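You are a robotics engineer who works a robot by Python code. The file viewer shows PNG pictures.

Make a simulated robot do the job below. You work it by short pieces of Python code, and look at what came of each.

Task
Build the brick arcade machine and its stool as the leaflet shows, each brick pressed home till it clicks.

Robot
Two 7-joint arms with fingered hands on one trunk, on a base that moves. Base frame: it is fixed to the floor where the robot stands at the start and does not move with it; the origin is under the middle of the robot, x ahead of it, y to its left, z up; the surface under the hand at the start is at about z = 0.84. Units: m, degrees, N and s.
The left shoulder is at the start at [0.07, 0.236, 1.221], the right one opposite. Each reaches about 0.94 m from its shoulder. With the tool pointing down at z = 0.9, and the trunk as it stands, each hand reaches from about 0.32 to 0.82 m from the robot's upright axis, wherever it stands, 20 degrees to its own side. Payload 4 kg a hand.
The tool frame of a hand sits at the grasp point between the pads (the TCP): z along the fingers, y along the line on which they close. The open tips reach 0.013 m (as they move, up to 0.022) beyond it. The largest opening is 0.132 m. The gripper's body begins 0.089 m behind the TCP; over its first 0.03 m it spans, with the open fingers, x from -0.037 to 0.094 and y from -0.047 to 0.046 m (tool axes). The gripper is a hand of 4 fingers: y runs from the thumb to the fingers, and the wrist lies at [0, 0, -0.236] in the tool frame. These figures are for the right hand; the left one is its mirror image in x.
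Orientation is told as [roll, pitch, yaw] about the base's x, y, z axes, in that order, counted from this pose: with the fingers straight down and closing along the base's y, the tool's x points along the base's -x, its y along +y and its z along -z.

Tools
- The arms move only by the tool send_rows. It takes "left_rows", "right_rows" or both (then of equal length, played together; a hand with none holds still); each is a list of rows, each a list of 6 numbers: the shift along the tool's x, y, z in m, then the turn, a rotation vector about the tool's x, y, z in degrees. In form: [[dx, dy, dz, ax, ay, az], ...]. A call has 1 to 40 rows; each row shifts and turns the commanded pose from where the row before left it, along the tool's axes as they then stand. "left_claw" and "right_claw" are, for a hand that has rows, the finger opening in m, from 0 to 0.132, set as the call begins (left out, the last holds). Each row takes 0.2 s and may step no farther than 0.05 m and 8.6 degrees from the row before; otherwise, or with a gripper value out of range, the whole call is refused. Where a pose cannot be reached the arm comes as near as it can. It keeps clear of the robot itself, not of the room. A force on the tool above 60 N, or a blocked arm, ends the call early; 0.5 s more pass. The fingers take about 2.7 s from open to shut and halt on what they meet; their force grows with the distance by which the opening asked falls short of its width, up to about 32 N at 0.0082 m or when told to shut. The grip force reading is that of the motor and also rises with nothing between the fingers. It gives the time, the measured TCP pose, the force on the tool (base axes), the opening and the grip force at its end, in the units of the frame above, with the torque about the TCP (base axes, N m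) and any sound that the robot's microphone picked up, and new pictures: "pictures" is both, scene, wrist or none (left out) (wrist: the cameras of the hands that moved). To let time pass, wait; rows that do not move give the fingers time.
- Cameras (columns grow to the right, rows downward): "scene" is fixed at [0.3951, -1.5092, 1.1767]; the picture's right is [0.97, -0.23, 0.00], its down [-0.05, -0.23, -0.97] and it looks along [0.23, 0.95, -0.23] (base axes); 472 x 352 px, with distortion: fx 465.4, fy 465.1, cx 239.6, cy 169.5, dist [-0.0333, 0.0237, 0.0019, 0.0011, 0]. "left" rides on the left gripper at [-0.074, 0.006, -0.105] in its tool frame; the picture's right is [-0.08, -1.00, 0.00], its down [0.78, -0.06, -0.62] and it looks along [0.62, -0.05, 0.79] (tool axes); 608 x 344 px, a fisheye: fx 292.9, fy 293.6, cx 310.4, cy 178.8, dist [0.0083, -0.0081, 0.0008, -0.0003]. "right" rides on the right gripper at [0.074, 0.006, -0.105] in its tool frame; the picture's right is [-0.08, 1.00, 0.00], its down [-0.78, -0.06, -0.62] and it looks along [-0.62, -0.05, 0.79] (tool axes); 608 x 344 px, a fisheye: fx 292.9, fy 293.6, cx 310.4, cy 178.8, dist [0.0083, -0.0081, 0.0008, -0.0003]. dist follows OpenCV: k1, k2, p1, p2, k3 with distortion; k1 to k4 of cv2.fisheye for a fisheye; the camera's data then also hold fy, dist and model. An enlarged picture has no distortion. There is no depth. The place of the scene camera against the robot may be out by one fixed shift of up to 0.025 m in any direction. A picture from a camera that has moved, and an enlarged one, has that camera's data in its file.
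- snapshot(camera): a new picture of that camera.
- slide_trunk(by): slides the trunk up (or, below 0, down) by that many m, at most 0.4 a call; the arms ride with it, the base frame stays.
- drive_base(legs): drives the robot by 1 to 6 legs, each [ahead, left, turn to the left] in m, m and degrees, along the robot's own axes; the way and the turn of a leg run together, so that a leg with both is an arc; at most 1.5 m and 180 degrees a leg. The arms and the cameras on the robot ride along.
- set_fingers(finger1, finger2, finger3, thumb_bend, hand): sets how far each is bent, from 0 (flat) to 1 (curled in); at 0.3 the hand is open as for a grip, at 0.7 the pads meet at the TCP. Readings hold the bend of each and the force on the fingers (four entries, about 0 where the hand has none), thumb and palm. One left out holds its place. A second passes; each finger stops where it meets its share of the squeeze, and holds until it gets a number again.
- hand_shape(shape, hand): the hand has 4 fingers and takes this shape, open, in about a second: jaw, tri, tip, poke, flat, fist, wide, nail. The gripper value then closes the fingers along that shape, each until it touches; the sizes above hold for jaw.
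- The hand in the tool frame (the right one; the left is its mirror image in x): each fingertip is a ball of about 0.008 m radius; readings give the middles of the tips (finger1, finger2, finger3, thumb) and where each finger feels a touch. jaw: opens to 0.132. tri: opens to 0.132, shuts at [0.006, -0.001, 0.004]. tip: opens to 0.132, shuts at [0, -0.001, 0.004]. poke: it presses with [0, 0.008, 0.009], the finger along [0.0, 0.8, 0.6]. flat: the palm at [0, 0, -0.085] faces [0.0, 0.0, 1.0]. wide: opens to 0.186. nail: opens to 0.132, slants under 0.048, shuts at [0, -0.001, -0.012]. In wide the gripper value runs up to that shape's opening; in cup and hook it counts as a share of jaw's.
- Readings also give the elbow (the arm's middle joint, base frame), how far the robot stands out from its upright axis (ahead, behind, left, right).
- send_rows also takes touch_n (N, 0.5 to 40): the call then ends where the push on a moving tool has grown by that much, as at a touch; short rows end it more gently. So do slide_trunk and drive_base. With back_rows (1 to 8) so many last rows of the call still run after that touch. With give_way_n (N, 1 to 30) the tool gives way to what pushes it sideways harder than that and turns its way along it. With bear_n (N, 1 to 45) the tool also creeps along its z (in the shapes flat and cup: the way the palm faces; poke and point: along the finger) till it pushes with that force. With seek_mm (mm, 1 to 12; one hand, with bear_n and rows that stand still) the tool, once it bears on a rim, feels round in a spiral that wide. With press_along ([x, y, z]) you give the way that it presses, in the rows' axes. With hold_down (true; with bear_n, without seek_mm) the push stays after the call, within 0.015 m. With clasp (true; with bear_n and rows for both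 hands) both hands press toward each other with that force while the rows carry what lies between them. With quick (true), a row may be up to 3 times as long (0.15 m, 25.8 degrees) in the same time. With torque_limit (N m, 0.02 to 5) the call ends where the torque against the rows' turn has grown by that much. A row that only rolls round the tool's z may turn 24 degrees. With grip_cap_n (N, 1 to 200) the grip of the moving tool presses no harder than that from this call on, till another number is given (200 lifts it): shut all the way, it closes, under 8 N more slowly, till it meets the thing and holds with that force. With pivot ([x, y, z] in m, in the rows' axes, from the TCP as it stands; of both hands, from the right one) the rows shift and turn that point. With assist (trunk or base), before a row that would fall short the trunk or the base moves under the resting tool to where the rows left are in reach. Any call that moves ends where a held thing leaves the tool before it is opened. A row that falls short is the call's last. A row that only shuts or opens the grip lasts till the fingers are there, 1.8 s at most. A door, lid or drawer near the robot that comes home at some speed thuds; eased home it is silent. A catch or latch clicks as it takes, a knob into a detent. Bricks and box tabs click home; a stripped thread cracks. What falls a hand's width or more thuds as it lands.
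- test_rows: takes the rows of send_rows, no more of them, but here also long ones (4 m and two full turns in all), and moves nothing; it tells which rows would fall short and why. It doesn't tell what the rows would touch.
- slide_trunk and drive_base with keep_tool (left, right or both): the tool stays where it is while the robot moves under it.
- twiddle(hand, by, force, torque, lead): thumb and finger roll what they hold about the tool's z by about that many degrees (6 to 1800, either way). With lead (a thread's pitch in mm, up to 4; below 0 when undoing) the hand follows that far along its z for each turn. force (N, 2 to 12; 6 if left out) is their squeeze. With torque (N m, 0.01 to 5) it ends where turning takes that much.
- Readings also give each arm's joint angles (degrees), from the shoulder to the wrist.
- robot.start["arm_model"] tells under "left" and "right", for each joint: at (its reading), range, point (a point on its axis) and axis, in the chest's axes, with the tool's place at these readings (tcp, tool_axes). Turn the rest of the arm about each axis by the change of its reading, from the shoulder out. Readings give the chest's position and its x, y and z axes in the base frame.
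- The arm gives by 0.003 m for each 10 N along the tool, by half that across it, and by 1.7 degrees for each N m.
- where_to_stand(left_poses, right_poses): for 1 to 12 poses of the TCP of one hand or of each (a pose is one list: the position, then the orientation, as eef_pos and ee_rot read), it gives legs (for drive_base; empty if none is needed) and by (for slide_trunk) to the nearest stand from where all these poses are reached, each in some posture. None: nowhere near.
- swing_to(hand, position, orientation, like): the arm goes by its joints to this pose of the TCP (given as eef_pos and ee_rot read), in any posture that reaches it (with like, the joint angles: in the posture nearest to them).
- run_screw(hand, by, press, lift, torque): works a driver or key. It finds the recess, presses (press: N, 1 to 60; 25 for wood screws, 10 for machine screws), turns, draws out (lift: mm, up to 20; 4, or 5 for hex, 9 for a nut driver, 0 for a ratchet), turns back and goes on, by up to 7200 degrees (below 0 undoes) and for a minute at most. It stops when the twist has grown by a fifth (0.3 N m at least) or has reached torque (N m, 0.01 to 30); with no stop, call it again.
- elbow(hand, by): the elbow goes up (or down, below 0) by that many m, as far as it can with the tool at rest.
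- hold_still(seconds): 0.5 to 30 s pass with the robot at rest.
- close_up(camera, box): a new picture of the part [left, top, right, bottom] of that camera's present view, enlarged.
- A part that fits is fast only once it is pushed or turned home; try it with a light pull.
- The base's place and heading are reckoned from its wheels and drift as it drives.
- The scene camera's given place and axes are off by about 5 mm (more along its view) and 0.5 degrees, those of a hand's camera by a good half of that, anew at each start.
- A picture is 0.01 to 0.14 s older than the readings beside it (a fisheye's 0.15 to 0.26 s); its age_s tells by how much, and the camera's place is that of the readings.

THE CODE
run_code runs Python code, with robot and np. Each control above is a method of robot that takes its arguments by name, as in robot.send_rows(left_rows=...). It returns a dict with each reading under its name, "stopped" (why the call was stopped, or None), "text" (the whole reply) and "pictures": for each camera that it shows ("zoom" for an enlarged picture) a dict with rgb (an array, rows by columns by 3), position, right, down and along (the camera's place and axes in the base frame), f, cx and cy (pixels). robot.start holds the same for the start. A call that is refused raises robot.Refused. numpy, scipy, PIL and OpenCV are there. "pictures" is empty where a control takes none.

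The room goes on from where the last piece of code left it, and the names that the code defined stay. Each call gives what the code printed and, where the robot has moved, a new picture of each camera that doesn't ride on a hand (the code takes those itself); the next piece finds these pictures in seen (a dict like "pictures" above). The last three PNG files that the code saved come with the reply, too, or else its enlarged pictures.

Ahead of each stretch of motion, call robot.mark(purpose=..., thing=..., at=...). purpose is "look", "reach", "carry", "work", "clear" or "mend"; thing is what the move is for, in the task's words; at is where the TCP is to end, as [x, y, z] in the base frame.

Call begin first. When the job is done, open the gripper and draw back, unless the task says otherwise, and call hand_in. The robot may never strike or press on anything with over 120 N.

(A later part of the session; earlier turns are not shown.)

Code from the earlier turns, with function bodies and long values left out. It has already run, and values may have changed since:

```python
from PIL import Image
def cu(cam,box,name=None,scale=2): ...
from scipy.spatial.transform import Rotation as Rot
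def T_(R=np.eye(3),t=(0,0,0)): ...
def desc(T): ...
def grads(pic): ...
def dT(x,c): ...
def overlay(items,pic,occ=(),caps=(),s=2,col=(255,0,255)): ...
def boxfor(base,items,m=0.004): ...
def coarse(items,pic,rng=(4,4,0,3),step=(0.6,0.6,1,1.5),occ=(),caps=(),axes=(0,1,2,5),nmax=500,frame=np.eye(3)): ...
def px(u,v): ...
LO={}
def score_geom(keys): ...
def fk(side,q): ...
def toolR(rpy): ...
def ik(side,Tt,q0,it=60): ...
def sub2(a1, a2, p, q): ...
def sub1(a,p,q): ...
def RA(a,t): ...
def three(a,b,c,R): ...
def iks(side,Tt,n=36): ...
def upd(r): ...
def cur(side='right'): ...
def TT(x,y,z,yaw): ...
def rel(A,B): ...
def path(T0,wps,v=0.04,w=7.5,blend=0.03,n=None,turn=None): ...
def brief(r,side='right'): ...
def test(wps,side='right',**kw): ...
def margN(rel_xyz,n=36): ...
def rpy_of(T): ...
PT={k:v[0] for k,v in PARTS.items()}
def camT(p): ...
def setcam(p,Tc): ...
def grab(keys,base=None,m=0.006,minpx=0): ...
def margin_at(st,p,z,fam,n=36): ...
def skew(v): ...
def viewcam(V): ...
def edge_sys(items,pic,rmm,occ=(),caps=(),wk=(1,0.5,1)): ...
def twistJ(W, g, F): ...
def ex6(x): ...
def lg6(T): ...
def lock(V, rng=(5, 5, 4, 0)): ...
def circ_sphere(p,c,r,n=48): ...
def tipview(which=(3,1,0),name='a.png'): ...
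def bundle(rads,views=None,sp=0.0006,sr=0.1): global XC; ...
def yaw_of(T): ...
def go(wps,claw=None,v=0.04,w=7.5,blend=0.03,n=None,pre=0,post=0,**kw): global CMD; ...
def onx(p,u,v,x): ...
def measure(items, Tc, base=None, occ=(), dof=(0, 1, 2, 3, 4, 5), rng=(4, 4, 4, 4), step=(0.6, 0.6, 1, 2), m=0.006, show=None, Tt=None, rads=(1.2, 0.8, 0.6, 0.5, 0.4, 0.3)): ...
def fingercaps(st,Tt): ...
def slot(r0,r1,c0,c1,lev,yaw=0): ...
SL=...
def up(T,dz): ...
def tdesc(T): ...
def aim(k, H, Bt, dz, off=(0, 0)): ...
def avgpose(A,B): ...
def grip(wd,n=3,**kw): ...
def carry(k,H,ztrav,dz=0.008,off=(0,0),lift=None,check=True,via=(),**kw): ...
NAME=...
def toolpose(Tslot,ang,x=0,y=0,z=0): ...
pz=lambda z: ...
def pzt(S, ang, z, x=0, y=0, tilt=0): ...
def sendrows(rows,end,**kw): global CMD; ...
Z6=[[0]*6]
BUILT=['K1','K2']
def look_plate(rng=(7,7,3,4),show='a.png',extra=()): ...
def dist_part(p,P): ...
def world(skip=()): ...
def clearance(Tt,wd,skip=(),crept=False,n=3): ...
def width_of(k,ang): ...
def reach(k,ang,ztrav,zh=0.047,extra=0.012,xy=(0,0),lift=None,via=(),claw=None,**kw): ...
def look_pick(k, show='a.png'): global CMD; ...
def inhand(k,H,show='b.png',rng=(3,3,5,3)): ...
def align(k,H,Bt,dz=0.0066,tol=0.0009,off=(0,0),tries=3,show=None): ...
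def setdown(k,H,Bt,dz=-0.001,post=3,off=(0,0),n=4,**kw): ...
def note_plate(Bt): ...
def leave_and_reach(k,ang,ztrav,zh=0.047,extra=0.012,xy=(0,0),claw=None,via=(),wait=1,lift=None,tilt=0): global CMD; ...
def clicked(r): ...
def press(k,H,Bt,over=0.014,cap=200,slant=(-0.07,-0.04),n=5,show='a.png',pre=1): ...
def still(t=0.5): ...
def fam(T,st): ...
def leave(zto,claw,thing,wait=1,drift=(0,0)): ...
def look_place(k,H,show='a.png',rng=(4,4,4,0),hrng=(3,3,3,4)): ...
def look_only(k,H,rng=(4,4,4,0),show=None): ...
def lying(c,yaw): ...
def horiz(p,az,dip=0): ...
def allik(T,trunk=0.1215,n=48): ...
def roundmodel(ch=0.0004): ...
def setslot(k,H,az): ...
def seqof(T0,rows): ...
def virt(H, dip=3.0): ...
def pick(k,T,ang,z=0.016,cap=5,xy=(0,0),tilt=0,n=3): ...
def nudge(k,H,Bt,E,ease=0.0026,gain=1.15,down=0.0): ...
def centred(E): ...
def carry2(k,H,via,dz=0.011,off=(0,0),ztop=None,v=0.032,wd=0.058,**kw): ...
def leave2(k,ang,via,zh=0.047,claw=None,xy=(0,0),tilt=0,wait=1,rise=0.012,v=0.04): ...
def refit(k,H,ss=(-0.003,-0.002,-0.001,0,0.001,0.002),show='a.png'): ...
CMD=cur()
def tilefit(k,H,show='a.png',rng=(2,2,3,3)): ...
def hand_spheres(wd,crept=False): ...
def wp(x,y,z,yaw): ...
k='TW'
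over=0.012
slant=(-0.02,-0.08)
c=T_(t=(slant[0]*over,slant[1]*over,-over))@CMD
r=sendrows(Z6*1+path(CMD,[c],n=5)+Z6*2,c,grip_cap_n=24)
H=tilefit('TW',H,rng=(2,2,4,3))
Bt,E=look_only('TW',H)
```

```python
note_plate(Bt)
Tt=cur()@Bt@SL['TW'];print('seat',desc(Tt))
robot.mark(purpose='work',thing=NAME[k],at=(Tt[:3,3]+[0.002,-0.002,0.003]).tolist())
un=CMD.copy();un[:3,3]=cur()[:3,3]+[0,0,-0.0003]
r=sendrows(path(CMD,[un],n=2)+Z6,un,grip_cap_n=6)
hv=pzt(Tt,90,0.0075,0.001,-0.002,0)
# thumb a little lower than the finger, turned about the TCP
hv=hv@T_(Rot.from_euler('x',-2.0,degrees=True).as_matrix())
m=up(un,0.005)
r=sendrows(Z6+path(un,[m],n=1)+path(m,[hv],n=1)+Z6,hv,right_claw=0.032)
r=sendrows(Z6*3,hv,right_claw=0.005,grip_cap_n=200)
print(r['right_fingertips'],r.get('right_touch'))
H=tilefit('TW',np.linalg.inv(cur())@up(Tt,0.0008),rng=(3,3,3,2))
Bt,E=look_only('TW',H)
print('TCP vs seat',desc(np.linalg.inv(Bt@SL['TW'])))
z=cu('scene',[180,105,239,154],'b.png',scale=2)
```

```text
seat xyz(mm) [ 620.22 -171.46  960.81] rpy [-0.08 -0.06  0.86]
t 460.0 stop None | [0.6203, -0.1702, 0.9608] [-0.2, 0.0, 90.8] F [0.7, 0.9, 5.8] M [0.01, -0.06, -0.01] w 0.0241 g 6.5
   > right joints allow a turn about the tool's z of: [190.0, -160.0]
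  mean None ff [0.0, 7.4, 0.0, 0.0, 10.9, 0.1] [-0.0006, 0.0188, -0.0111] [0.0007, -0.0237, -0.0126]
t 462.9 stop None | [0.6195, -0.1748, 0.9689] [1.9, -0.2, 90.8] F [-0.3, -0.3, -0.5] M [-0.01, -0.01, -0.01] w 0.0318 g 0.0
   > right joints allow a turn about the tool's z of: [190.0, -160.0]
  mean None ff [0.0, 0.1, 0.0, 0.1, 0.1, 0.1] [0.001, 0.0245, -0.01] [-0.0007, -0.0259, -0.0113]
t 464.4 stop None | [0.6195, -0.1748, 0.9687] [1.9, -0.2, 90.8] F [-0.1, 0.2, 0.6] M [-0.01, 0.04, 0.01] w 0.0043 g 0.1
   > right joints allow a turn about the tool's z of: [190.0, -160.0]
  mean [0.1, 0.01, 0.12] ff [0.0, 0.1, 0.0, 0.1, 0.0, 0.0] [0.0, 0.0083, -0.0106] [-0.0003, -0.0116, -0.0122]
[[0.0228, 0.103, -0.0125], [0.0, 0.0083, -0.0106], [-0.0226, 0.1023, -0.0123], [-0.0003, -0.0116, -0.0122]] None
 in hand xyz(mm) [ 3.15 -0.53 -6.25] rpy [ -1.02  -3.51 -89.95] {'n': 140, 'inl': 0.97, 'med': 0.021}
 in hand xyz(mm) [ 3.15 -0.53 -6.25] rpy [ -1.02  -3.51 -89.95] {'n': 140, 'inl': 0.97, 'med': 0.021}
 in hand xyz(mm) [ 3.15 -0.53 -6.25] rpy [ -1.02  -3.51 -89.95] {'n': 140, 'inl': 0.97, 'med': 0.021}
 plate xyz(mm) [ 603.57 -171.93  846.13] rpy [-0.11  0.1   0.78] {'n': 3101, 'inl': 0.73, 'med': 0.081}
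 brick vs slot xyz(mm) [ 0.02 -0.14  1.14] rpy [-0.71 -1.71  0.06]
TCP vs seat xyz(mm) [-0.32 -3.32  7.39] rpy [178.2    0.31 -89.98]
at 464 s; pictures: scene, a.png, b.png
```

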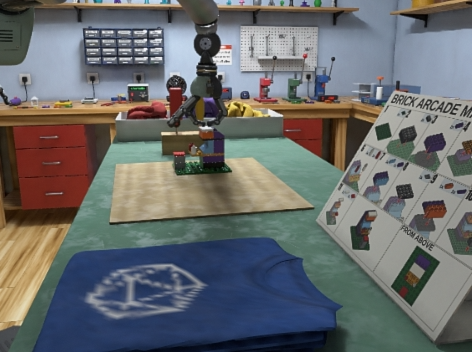

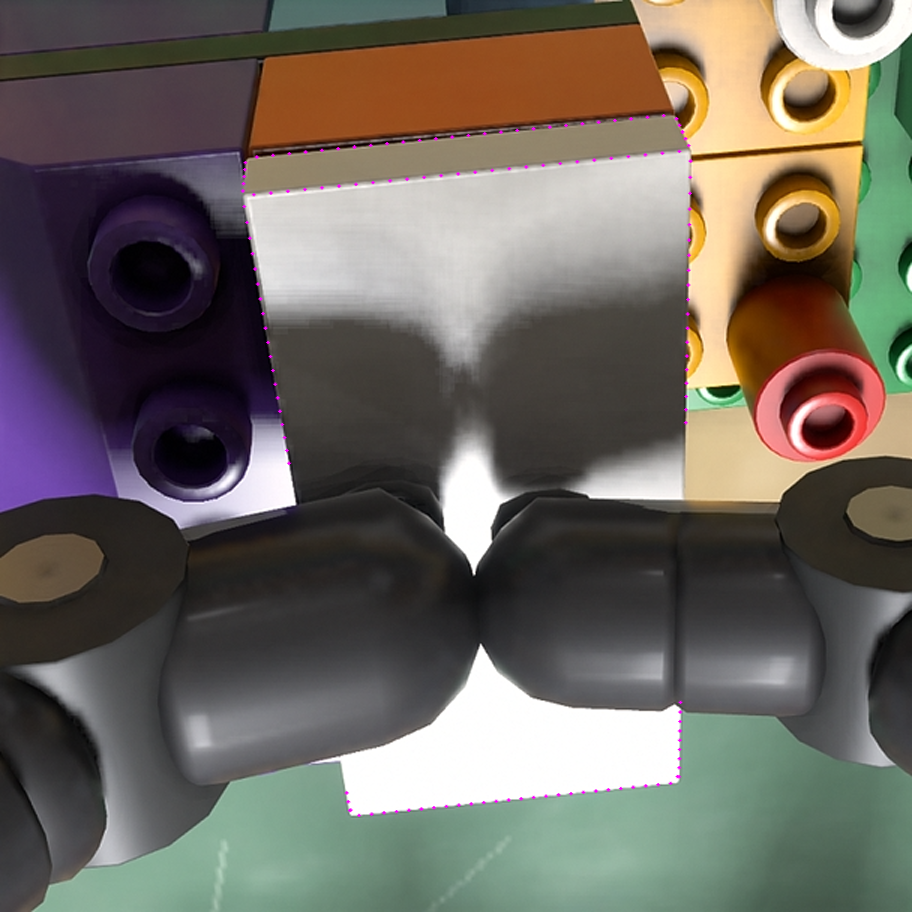

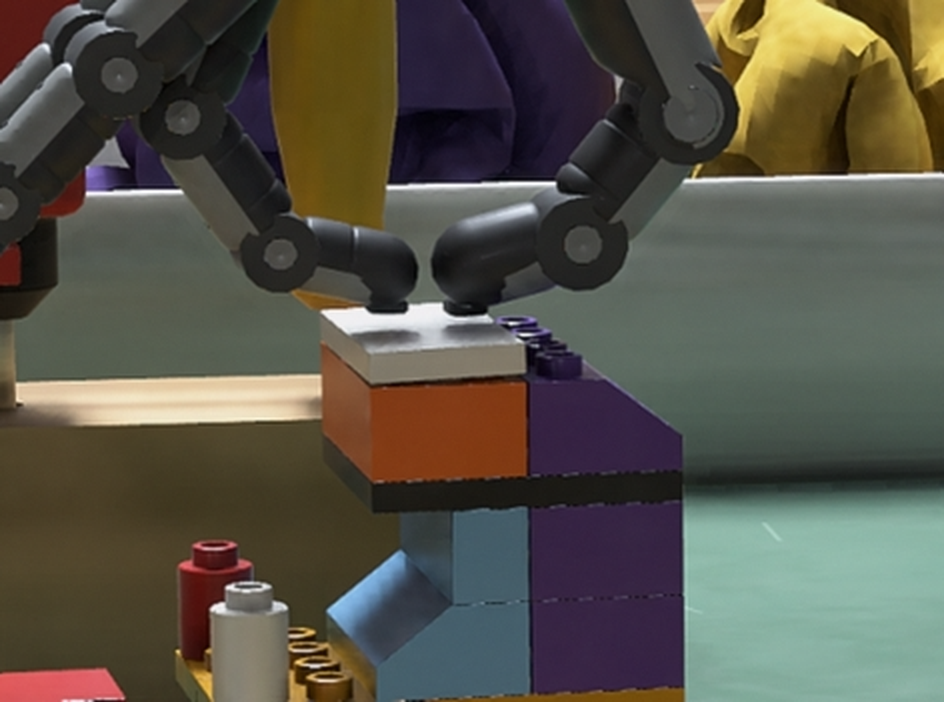

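```python
a=T_(t=(0.0018,0.0010,-0.004))@CMD
over=0.0135
c=T_(t=(-0.02*over,-0.08*over,-over))@a
r=sendrows(path(CMD,[a],n=2)+path(a,[c],n=5)+Z6*2,c)
print(r['right_fingertips'],r.get('right_touch'))
Bt,E=look_only('TW',np.linalg.inv(cur())@LO['BP']@SL['TW'])
H=tilefit('TW',Bt@SL['TW'],rng=(2,2,2,2))
print('tile vs slot',desc(np.linalg.inv(Bt@SL['TW'])@H))
z=cu('scene',[180,105,239,154],'b.png',scale=2)
```

```text
t 466.7 stop None | [0.6257, -0.1723, 0.9589] [1.4, -0.5, 90.8] F [1.5, -3.3, 19.2] M [0.01, -0.07, 0.02] w 0.0064 g 6.2
   > right joints allow a turn about the tool's z of: [190.0, -160.0]
   > heard: click
  mean [1.48, -3.32, 19.61] ff [0.0, 13.3, 0.0, 0.0, 18.4, 0.0] [0.0002, 0.0052, -0.0161] [0.0002, -0.0083, -0.0168]
[[0.0223, 0.0897, -0.0017], [0.0002, 0.0052, -0.0161], [-0.0233, 0.0891, -0.0016], [0.0002, -0.0083, -0.0168]] [None, [0.0006, 0.002, -0.0099], None, [0.0002, -0.0062, -0.01]]
 plate xyz(mm) [ 606.03 -171.57  845.3 ] rpy [-0.09  0.02  0.9 ] {'n': 3018, 'inl': 0.73, 'med': 0.081}
 brick vs slot xyz(mm) [-1.73 -0.45  1.02] rpy [ 0.09 -0.02 -0.04]
 in hand xyz(mm) [1.19 3.71 1.71] rpy [ -0.58  -0.51 -89.91] {'n': 139, 'inl': 0.99, 'med': 0.017}
 in hand xyz(mm) [1.19 3.71 1.71] rpy [ -0.58  -0.51 -89.91] {'n': 139, 'inl': 0.99, 'med': 0.017}
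 in hand xyz(mm) [1.19 3.71 1.72] rpy [ -0.58  -0.51 -89.91] {'n': 139, 'inl': 0.99, 'med': 0.018}
tile vs slot xyz(mm) [-0.05 -0.04  0.21] rpy [ 0.01  0.88 -0.  ]
at 467 s; pictures: scene, a.png, b.png
```

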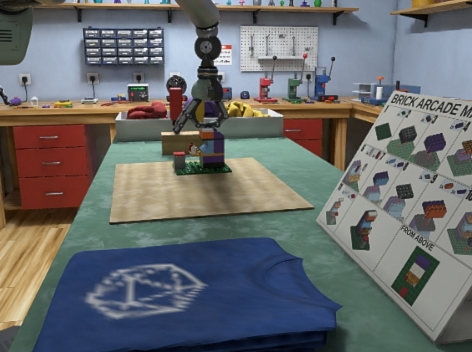

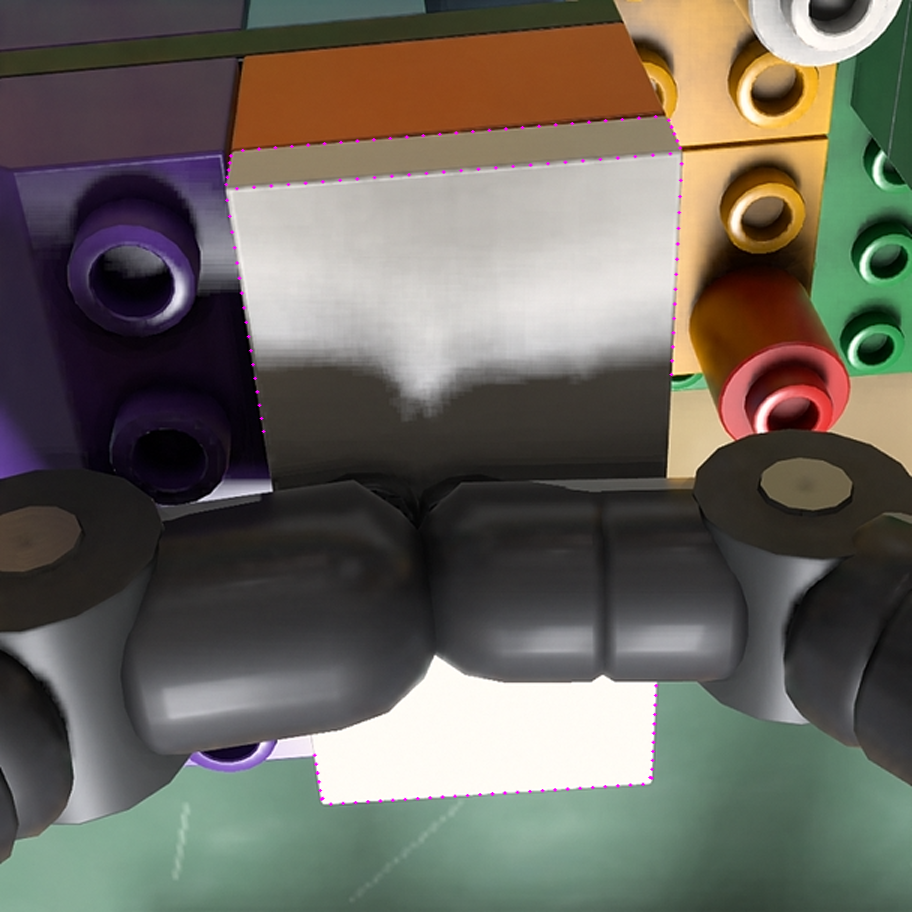

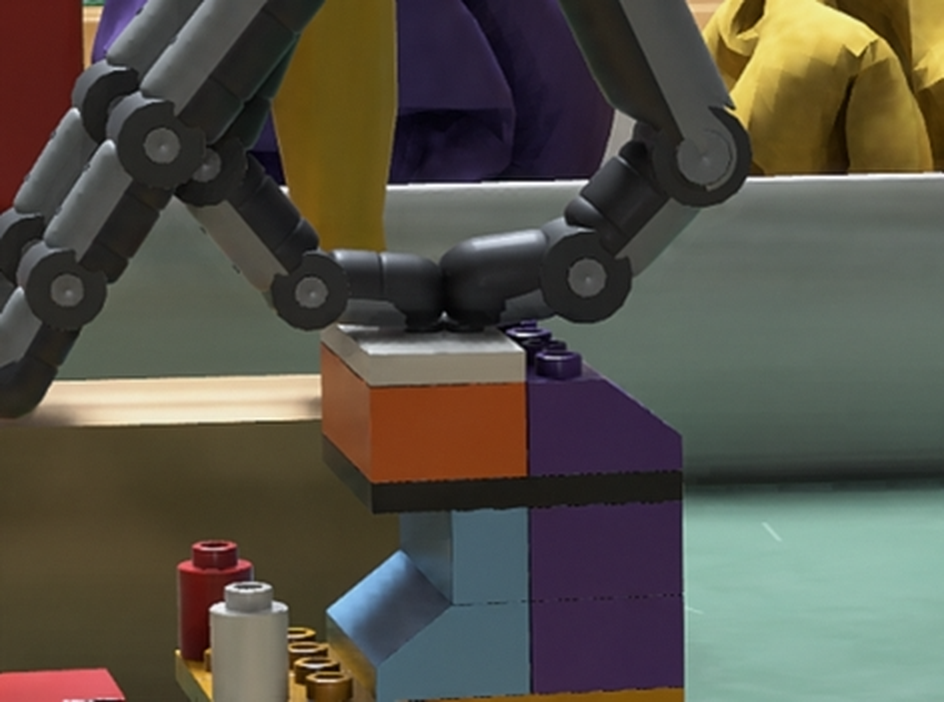

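```python
note_plate(Bt)
if 'TW' not in BUILT: BUILT.append('TW')
a=CMD.copy();a[2,3]=0.972;b=a.copy();b[2,3]=0.995
robot.mark(purpose='clear',thing=NAME['TW'],at=b[:3,3].tolist())
r=sendrows(path(CMD,[a],n=2)+path(a,[b],n=2)+Z6*2,b)
Bt=look_plate(rng=(3,3,3,2),show='c.png')
H=tilefit('TW',Bt@SL['TW'],rng=(1,1,1,1))
print('tile vs slot',desc(np.linalg.inv(Bt@SL['TW'])@H))
z=cu('scene',[165,118,244,178],'b.png',scale=2.4)
print([k for k in PT if k not in BUILT])
```

```text
t 467.8 stop stopped in row 4 (right hand): the held thing left the tool; the commanded pose is now the measured one | [0.6236, -0.1727, 0.9705] [1.8, -0.1, 90.8] F [0.3, -0.6, -0.9] M [0.0, 0.04, 0.0] w 0.0053 g 0.0
   > right joints allow a turn about the tool's z of: [190.0, -160.0]
   > stopped in row 4 (right hand): the held thing left the tool; the commanded pose is now the measured one
  mean None ff [0.1, 0.1, 0.0, 0.1, 0.0, 0.0] [-0.0008, 0.0103, -0.0112] [-0.0002, -0.0124, -0.0126]
 plate xyz(mm) [ 606.78 -170.49  845.98] rpy [-0.22 -0.03  0.78] {'n': 3285, 'inl': 0.74, 'med': 0.081}
 in hand xyz(mm) [ 2.73  0.6  -8.93] rpy [ -0.41  -1.09 -90.07] {'n': 140, 'inl': 0.99, 'med': 0.017}
 in hand xyz(mm) [ 2.73  0.6  -8.93] rpy [ -0.41  -1.09 -90.07] {'n': 140, 'inl': 0.99, 'med': 0.017}
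 in hand xyz(mm) [ 2.73  0.6  -8.93] rpy [ -0.41  -1.09 -90.07] {'n': 140, 'inl': 0.99, 'med': 0.017}
tile vs slot xyz(mm) [-0.04 -0.15  0.42] rpy [-0.09  0.74 -0.04]
['BP']
at 468 s; pictures: scene, c.png, a.png, b.png
```

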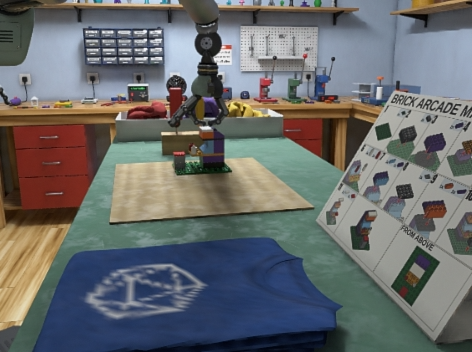

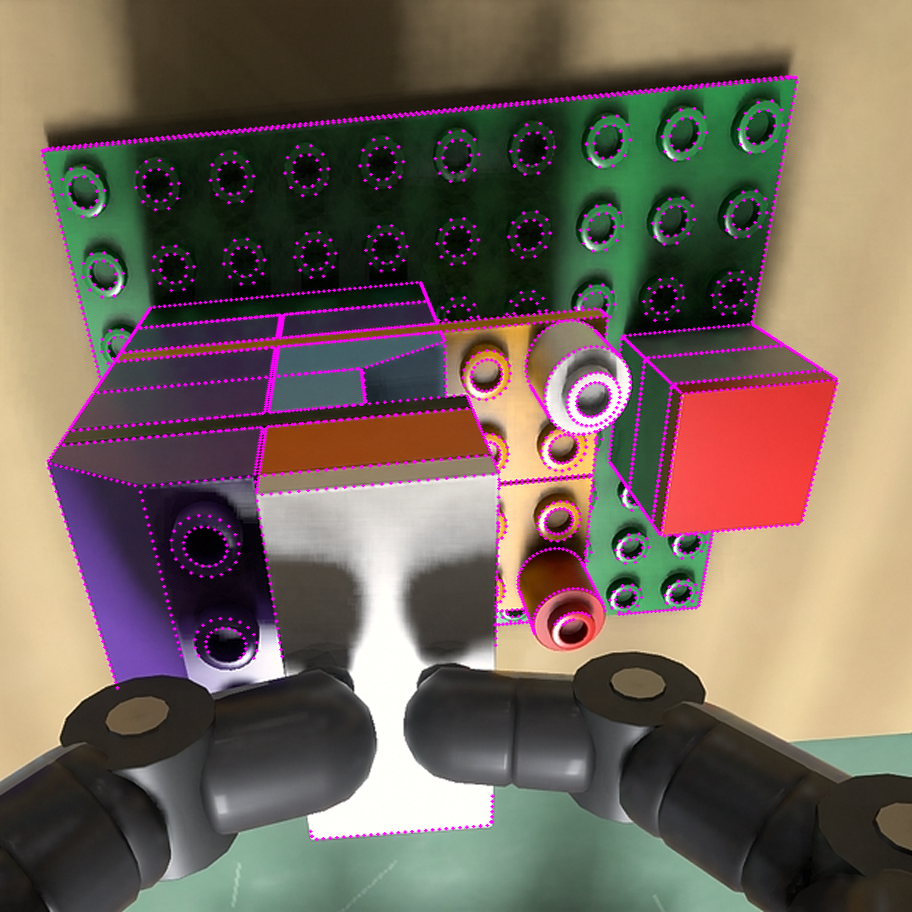

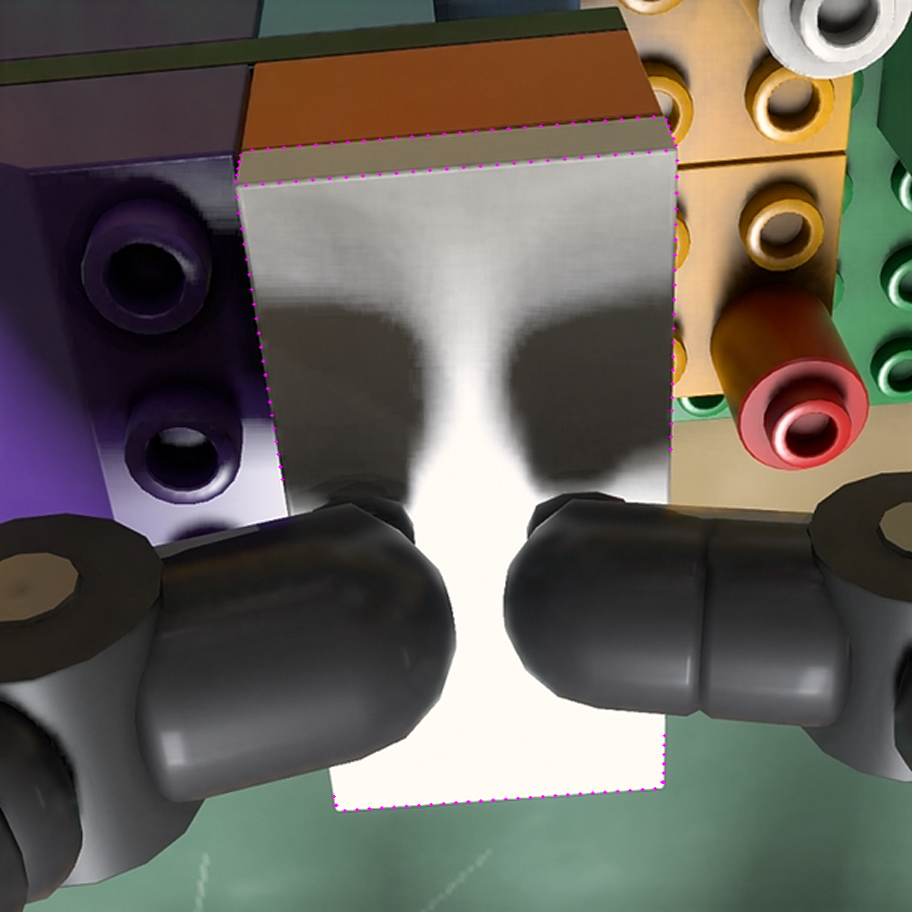

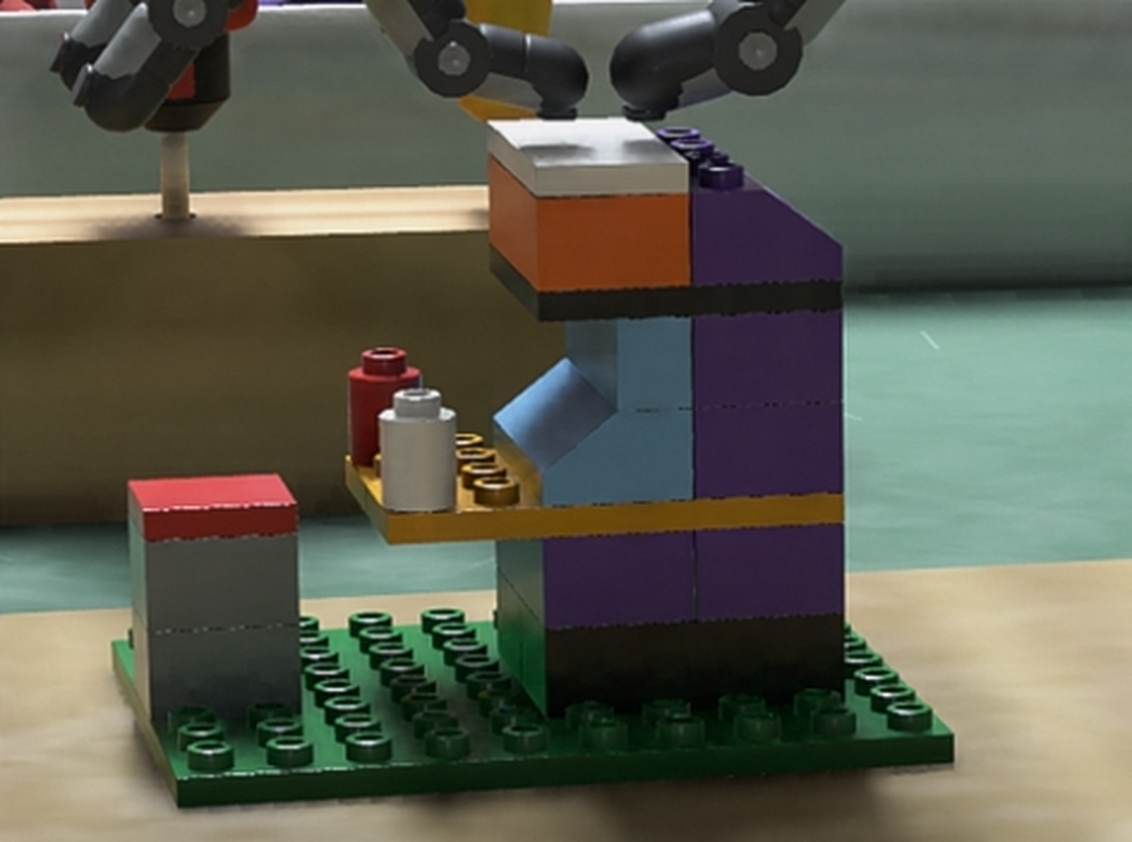

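```python
base=robot.snapshot(camera='right')['pictures']['right']
z=cu('right',[262,72,366,132],'a.png',scale=2)
z=cu('scene',[312,84,472,204],'b.png',scale=2.4)
z=cu('scene',[312,190,472,310],'c.png',scale=2.4)
```

```text
at 468 s; pictures: a.png, b.png, c.png
```

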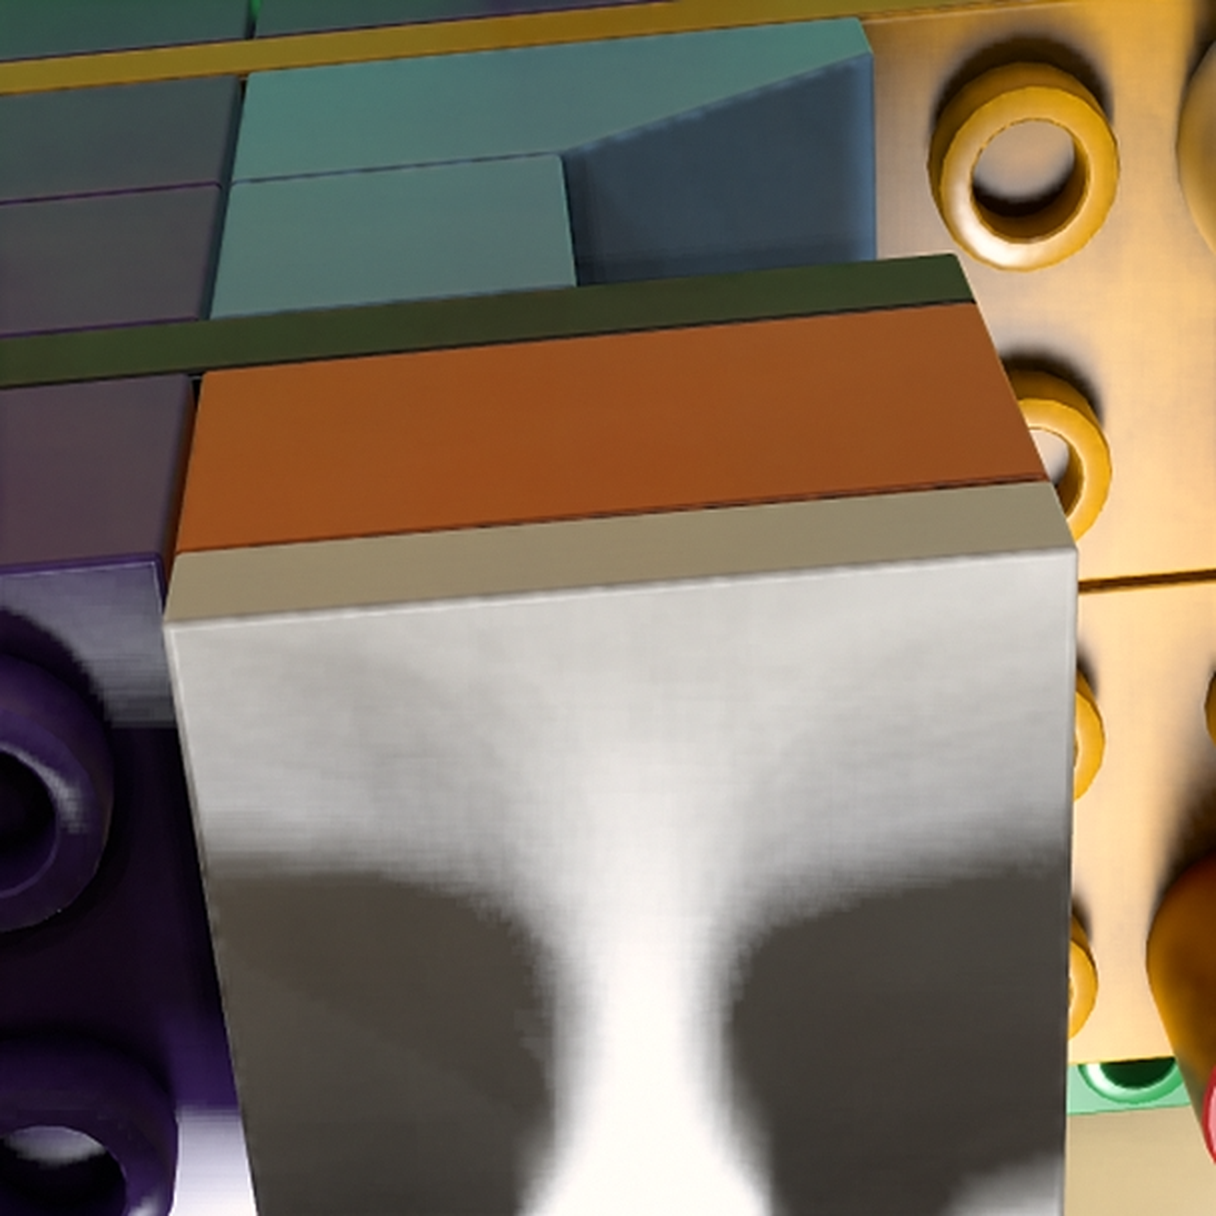

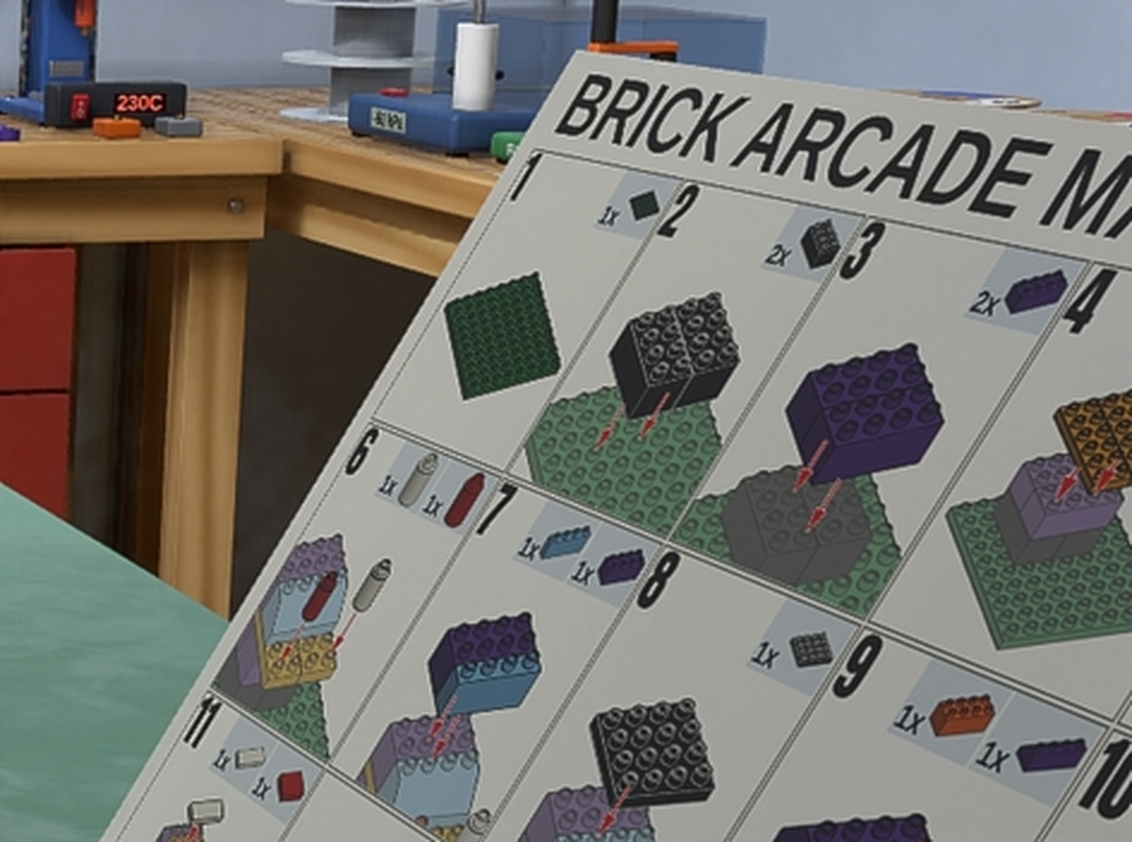

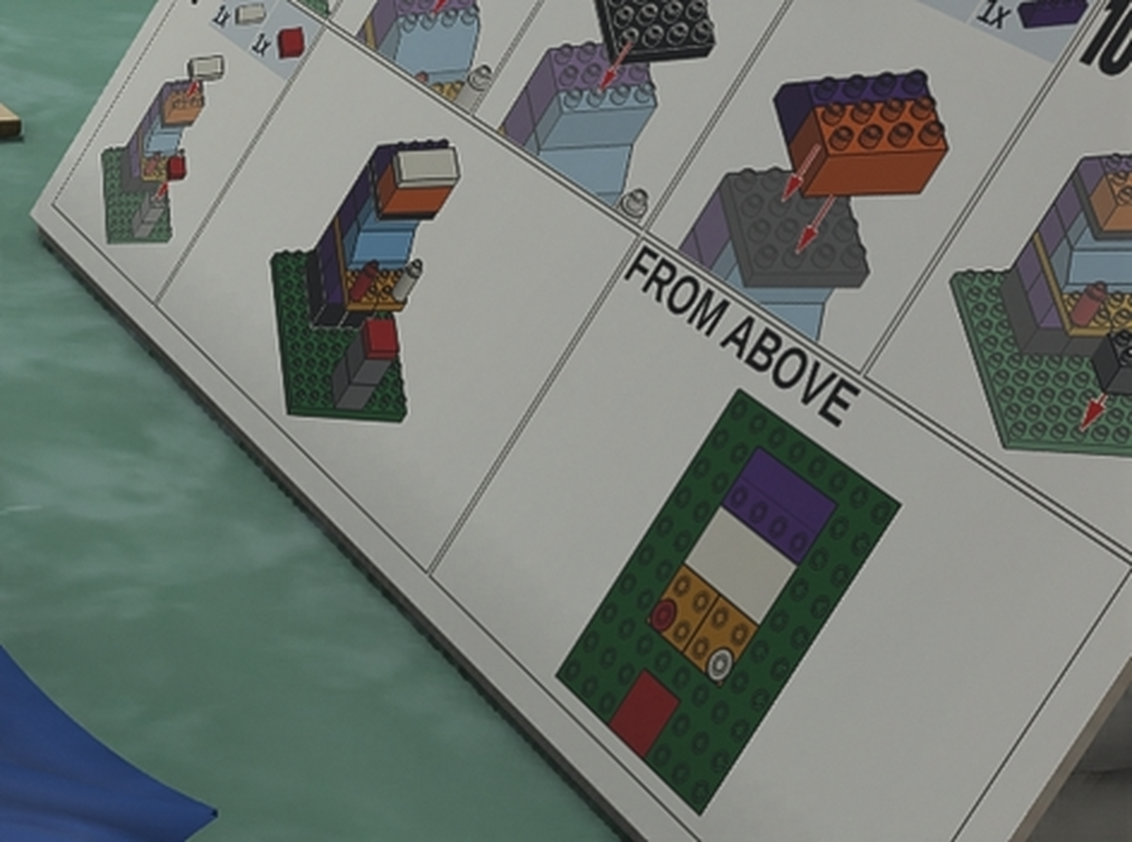

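```python
Tt=cur()@Bt@SL['TW']
robot.mark(purpose='work',thing=NAME['TW'],at=(Tt[:3,3]+[-0.003,0,0.003]).tolist())
a=pzt(Tt,90,0.0035,-0.0050,-0.001,0)
print(desc(CMD),desc(a))
over=0.0155
c=T_(t=(-0.06*over,-0.08*over,-over))@a
r=sendrows(path(CMD,[a],n=2)+path(a,[c],n=5)+Z6*2,c)
print(r['right_fingertips'],r.get('right_touch'))
Bt,E=look_only('TW',np.linalg.inv(cur())@LO['BP']@SL['TW'])
H=tilefit('TW',Bt@SL['TW'],rng=(2,2,2,2),show=None)
print('tile vs slot',desc(np.linalg.inv(Bt@SL['TW'])@H))
z=cu('right',[262,80,366,140],'a.png',scale=2)
z=cu('scene',[165,118,244,178],'b.png',scale=2.4)
```

```text
xyz(mm) [ 623.6 -172.7  970.5] rpy [178.2   0.1 -89.2] xyz(mm) [ 617.73 -170.88  964.69] rpy [-179.97   -0.22  -89.22]
t 470.1 stop None | [0.6161, -0.1715, 0.9617] [-0.5, -0.2, 90.7] F [-1.6, -1.5, 29.4] M [0.0, -0.02, -0.03] w 0.0052 g 0.1
   > right joints allow a turn about the tool's z of: [190.0, -160.0]
  mean [-0.68, -1.47, 27.97] ff [0.0, 14.7, 0.0, 0.1, 14.5, 0.0] [0.0006, 0.0081, -0.0126] [0.0, -0.0116, -0.014]
[[0.0232, 0.1028, -0.0123], [0.0006, 0.0081, -0.0126], [-0.023, 0.1029, -0.013], [0.0, -0.0116, -0.014]] [None, [0.0004, 0.009, -0.0047], None, [-0.0006, -0.0112, -0.0048]]
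 plate xyz(mm) [ 603.42 -171.23  845.88] rpy [-0.06  0.05  0.73] {'n': 3237, 'inl': 0.73, 'med': 0.085}
 brick vs slot xyz(mm) [3.28 0.58 0.45] rpy [ 0.06 -0.05  0.04]
 in hand xyz(mm) [ 0.49 -3.33 -0.51] rpy [ -0.37   0.47 -90.  ] {'n': 139, 'inl': 0.99, 'med': 0.015}
 in hand xyz(mm) [ 0.5  -3.33 -0.51] rpy [ -0.37   0.47 -90.  ] {'n': 139, 'inl': 0.99, 'med': 0.015}
 in hand xyz(mm) [ 0.49 -3.33 -0.51] rpy [ -0.37   0.47 -90.  ] {'n': 139, 'inl': 0.99, 'med': 0.015}
tile vs slot xyz(mm) [-0.08 -0.07  0.15] rpy [-0.11 -0.08 -0.03]
at 470 s; pictures: scene, a.png, b.png
```

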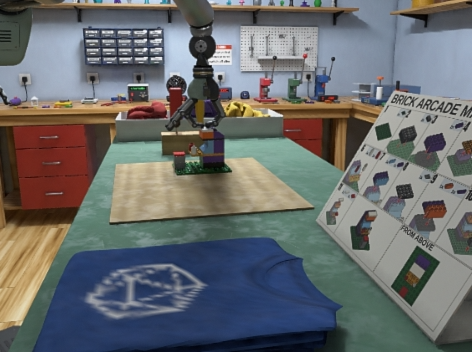

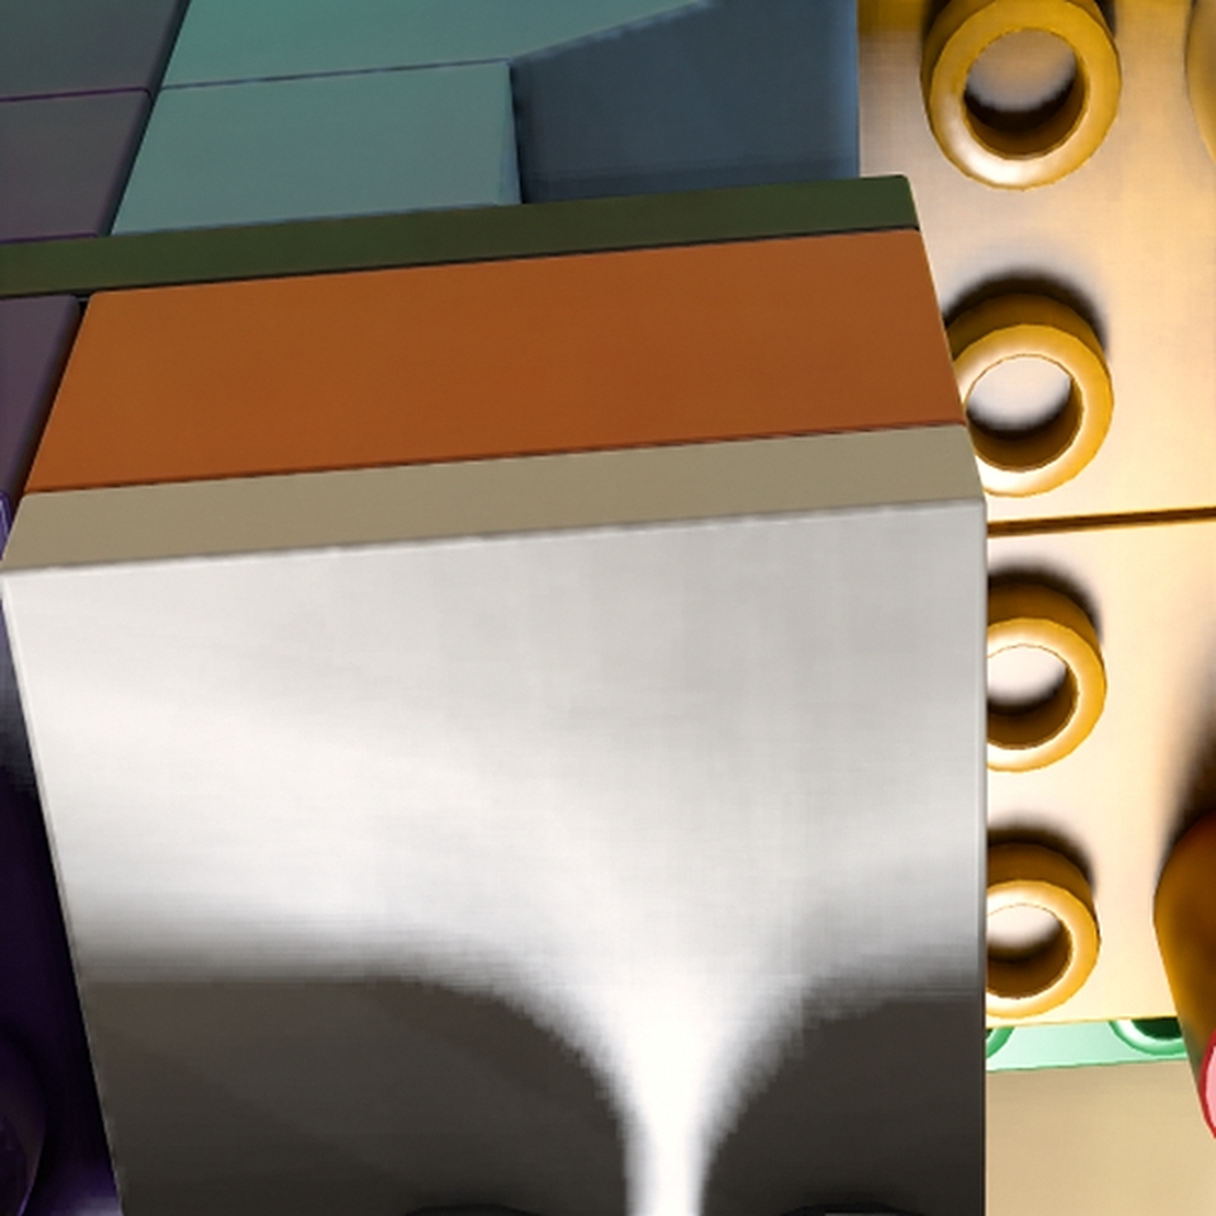

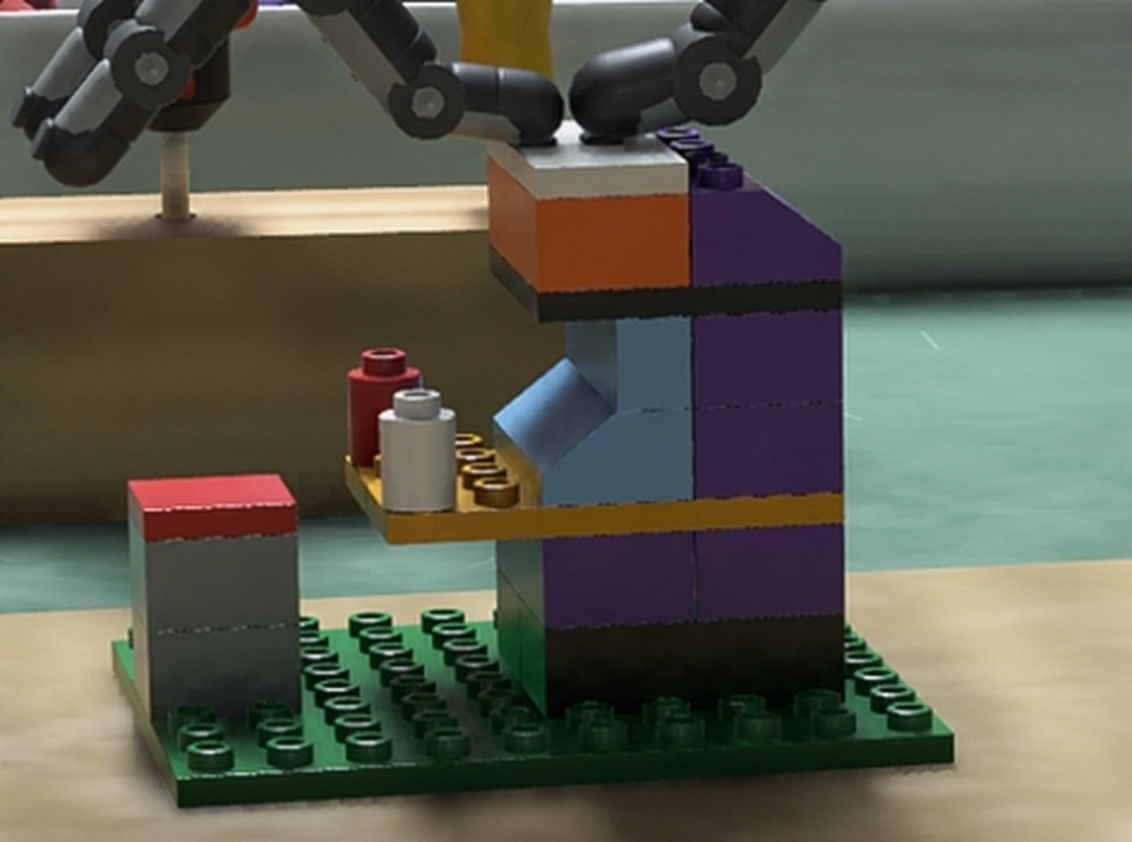

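```python
note_plate(Bt)
a=CMD.copy();a[:3,3]=[0.6168,-0.1715,0.969];b=a.copy();b[2,3]=0.992
end=wp(0.47,-0.30,1.02,60);mid=wp(0.585,-0.20,1.012,84)
r1=path(CMD,[a],n=2)+path(a,[b],n=1);r2=path(b,[mid,end],v=0.035)
t=robot.test_rows(right_rows=r1+r2)['text'];print(t)
cl=[min(clearance(X_,w_,n=1)[0] for w_ in (0.005,0.05,0.09,0.13)) for X_ in seqof(b,r2)];print(cl)
assert t.startswith('every') and min(cl)[0]>8
robot.mark(purpose='clear',thing='brick arcade machine',at=end[:3,3].tolist())
r=sendrows(r1,b)
if r['stopped']: r2=path(CMD,[b,mid,end],v=0.035)
r=sendrows(r2+Z6*3,end,right_claw=0.12)
p=robot.snapshot(camera='right')['pictures']['right'];Image.fromarray(p['rgb']).resize((1216,688)).save('a.png')
z=cu('scene',[165,118,244,178],'b.png',scale=2.4)
```

```text
every row is in reach
right fingertips at the last pose, as now bent (base frame): [[0.369, -0.269, 1.031], [0.463, -0.297, 1.032], [0.392, -0.23, 1.032], [0.479, -0.307, 1.033]]
[(19.1, 'TW', 'thumb'), (30.2, 'TW', 'thumb'), (44.0, 'TW', 'thumb'), (67.8, 'TW', 'thumb'), (99.1, 'TW', 'thumb'), (133.2, 'TW', 'thumb'), (149.4, 'TW', 'thumb')]
t 471.3 stop None | [0.6153, -0.1722, 0.9921] [0.0, 0.3, 90.8] F [-0.6, -0.2, 0.4] M [0.0, 0.03, 0.0] w 0.0072 g 0.0
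   > right joints allow a turn about the tool's z of: [190.0, -160.0]
  mean None ff [0.0, 0.0, 0.1, 0.1, 0.0, 0.0] [-0.0002, 0.01, -0.009] [0.0004, -0.0129, -0.011]
t 473.7 stop None | [0.4704, -0.3024, 1.0196] [0.3, -0.3, 60.1] F [0.3, -0.6, -0.5] M [0.01, 0.0, 0.02] w 0.1192 g 0.0
   > right joints allow a turn about the tool's z of: [150.0, -190.0]
  mean [-0.19, -0.28, -0.32] ff [0.0, 0.0, 0.0, 0.0, 0.0, 0.1] [-0.0003, 0.0683, 0.0047] [-0.0006, -0.0711, 0.0041]
at 474 s; pictures: scene, a.png, b.png
```

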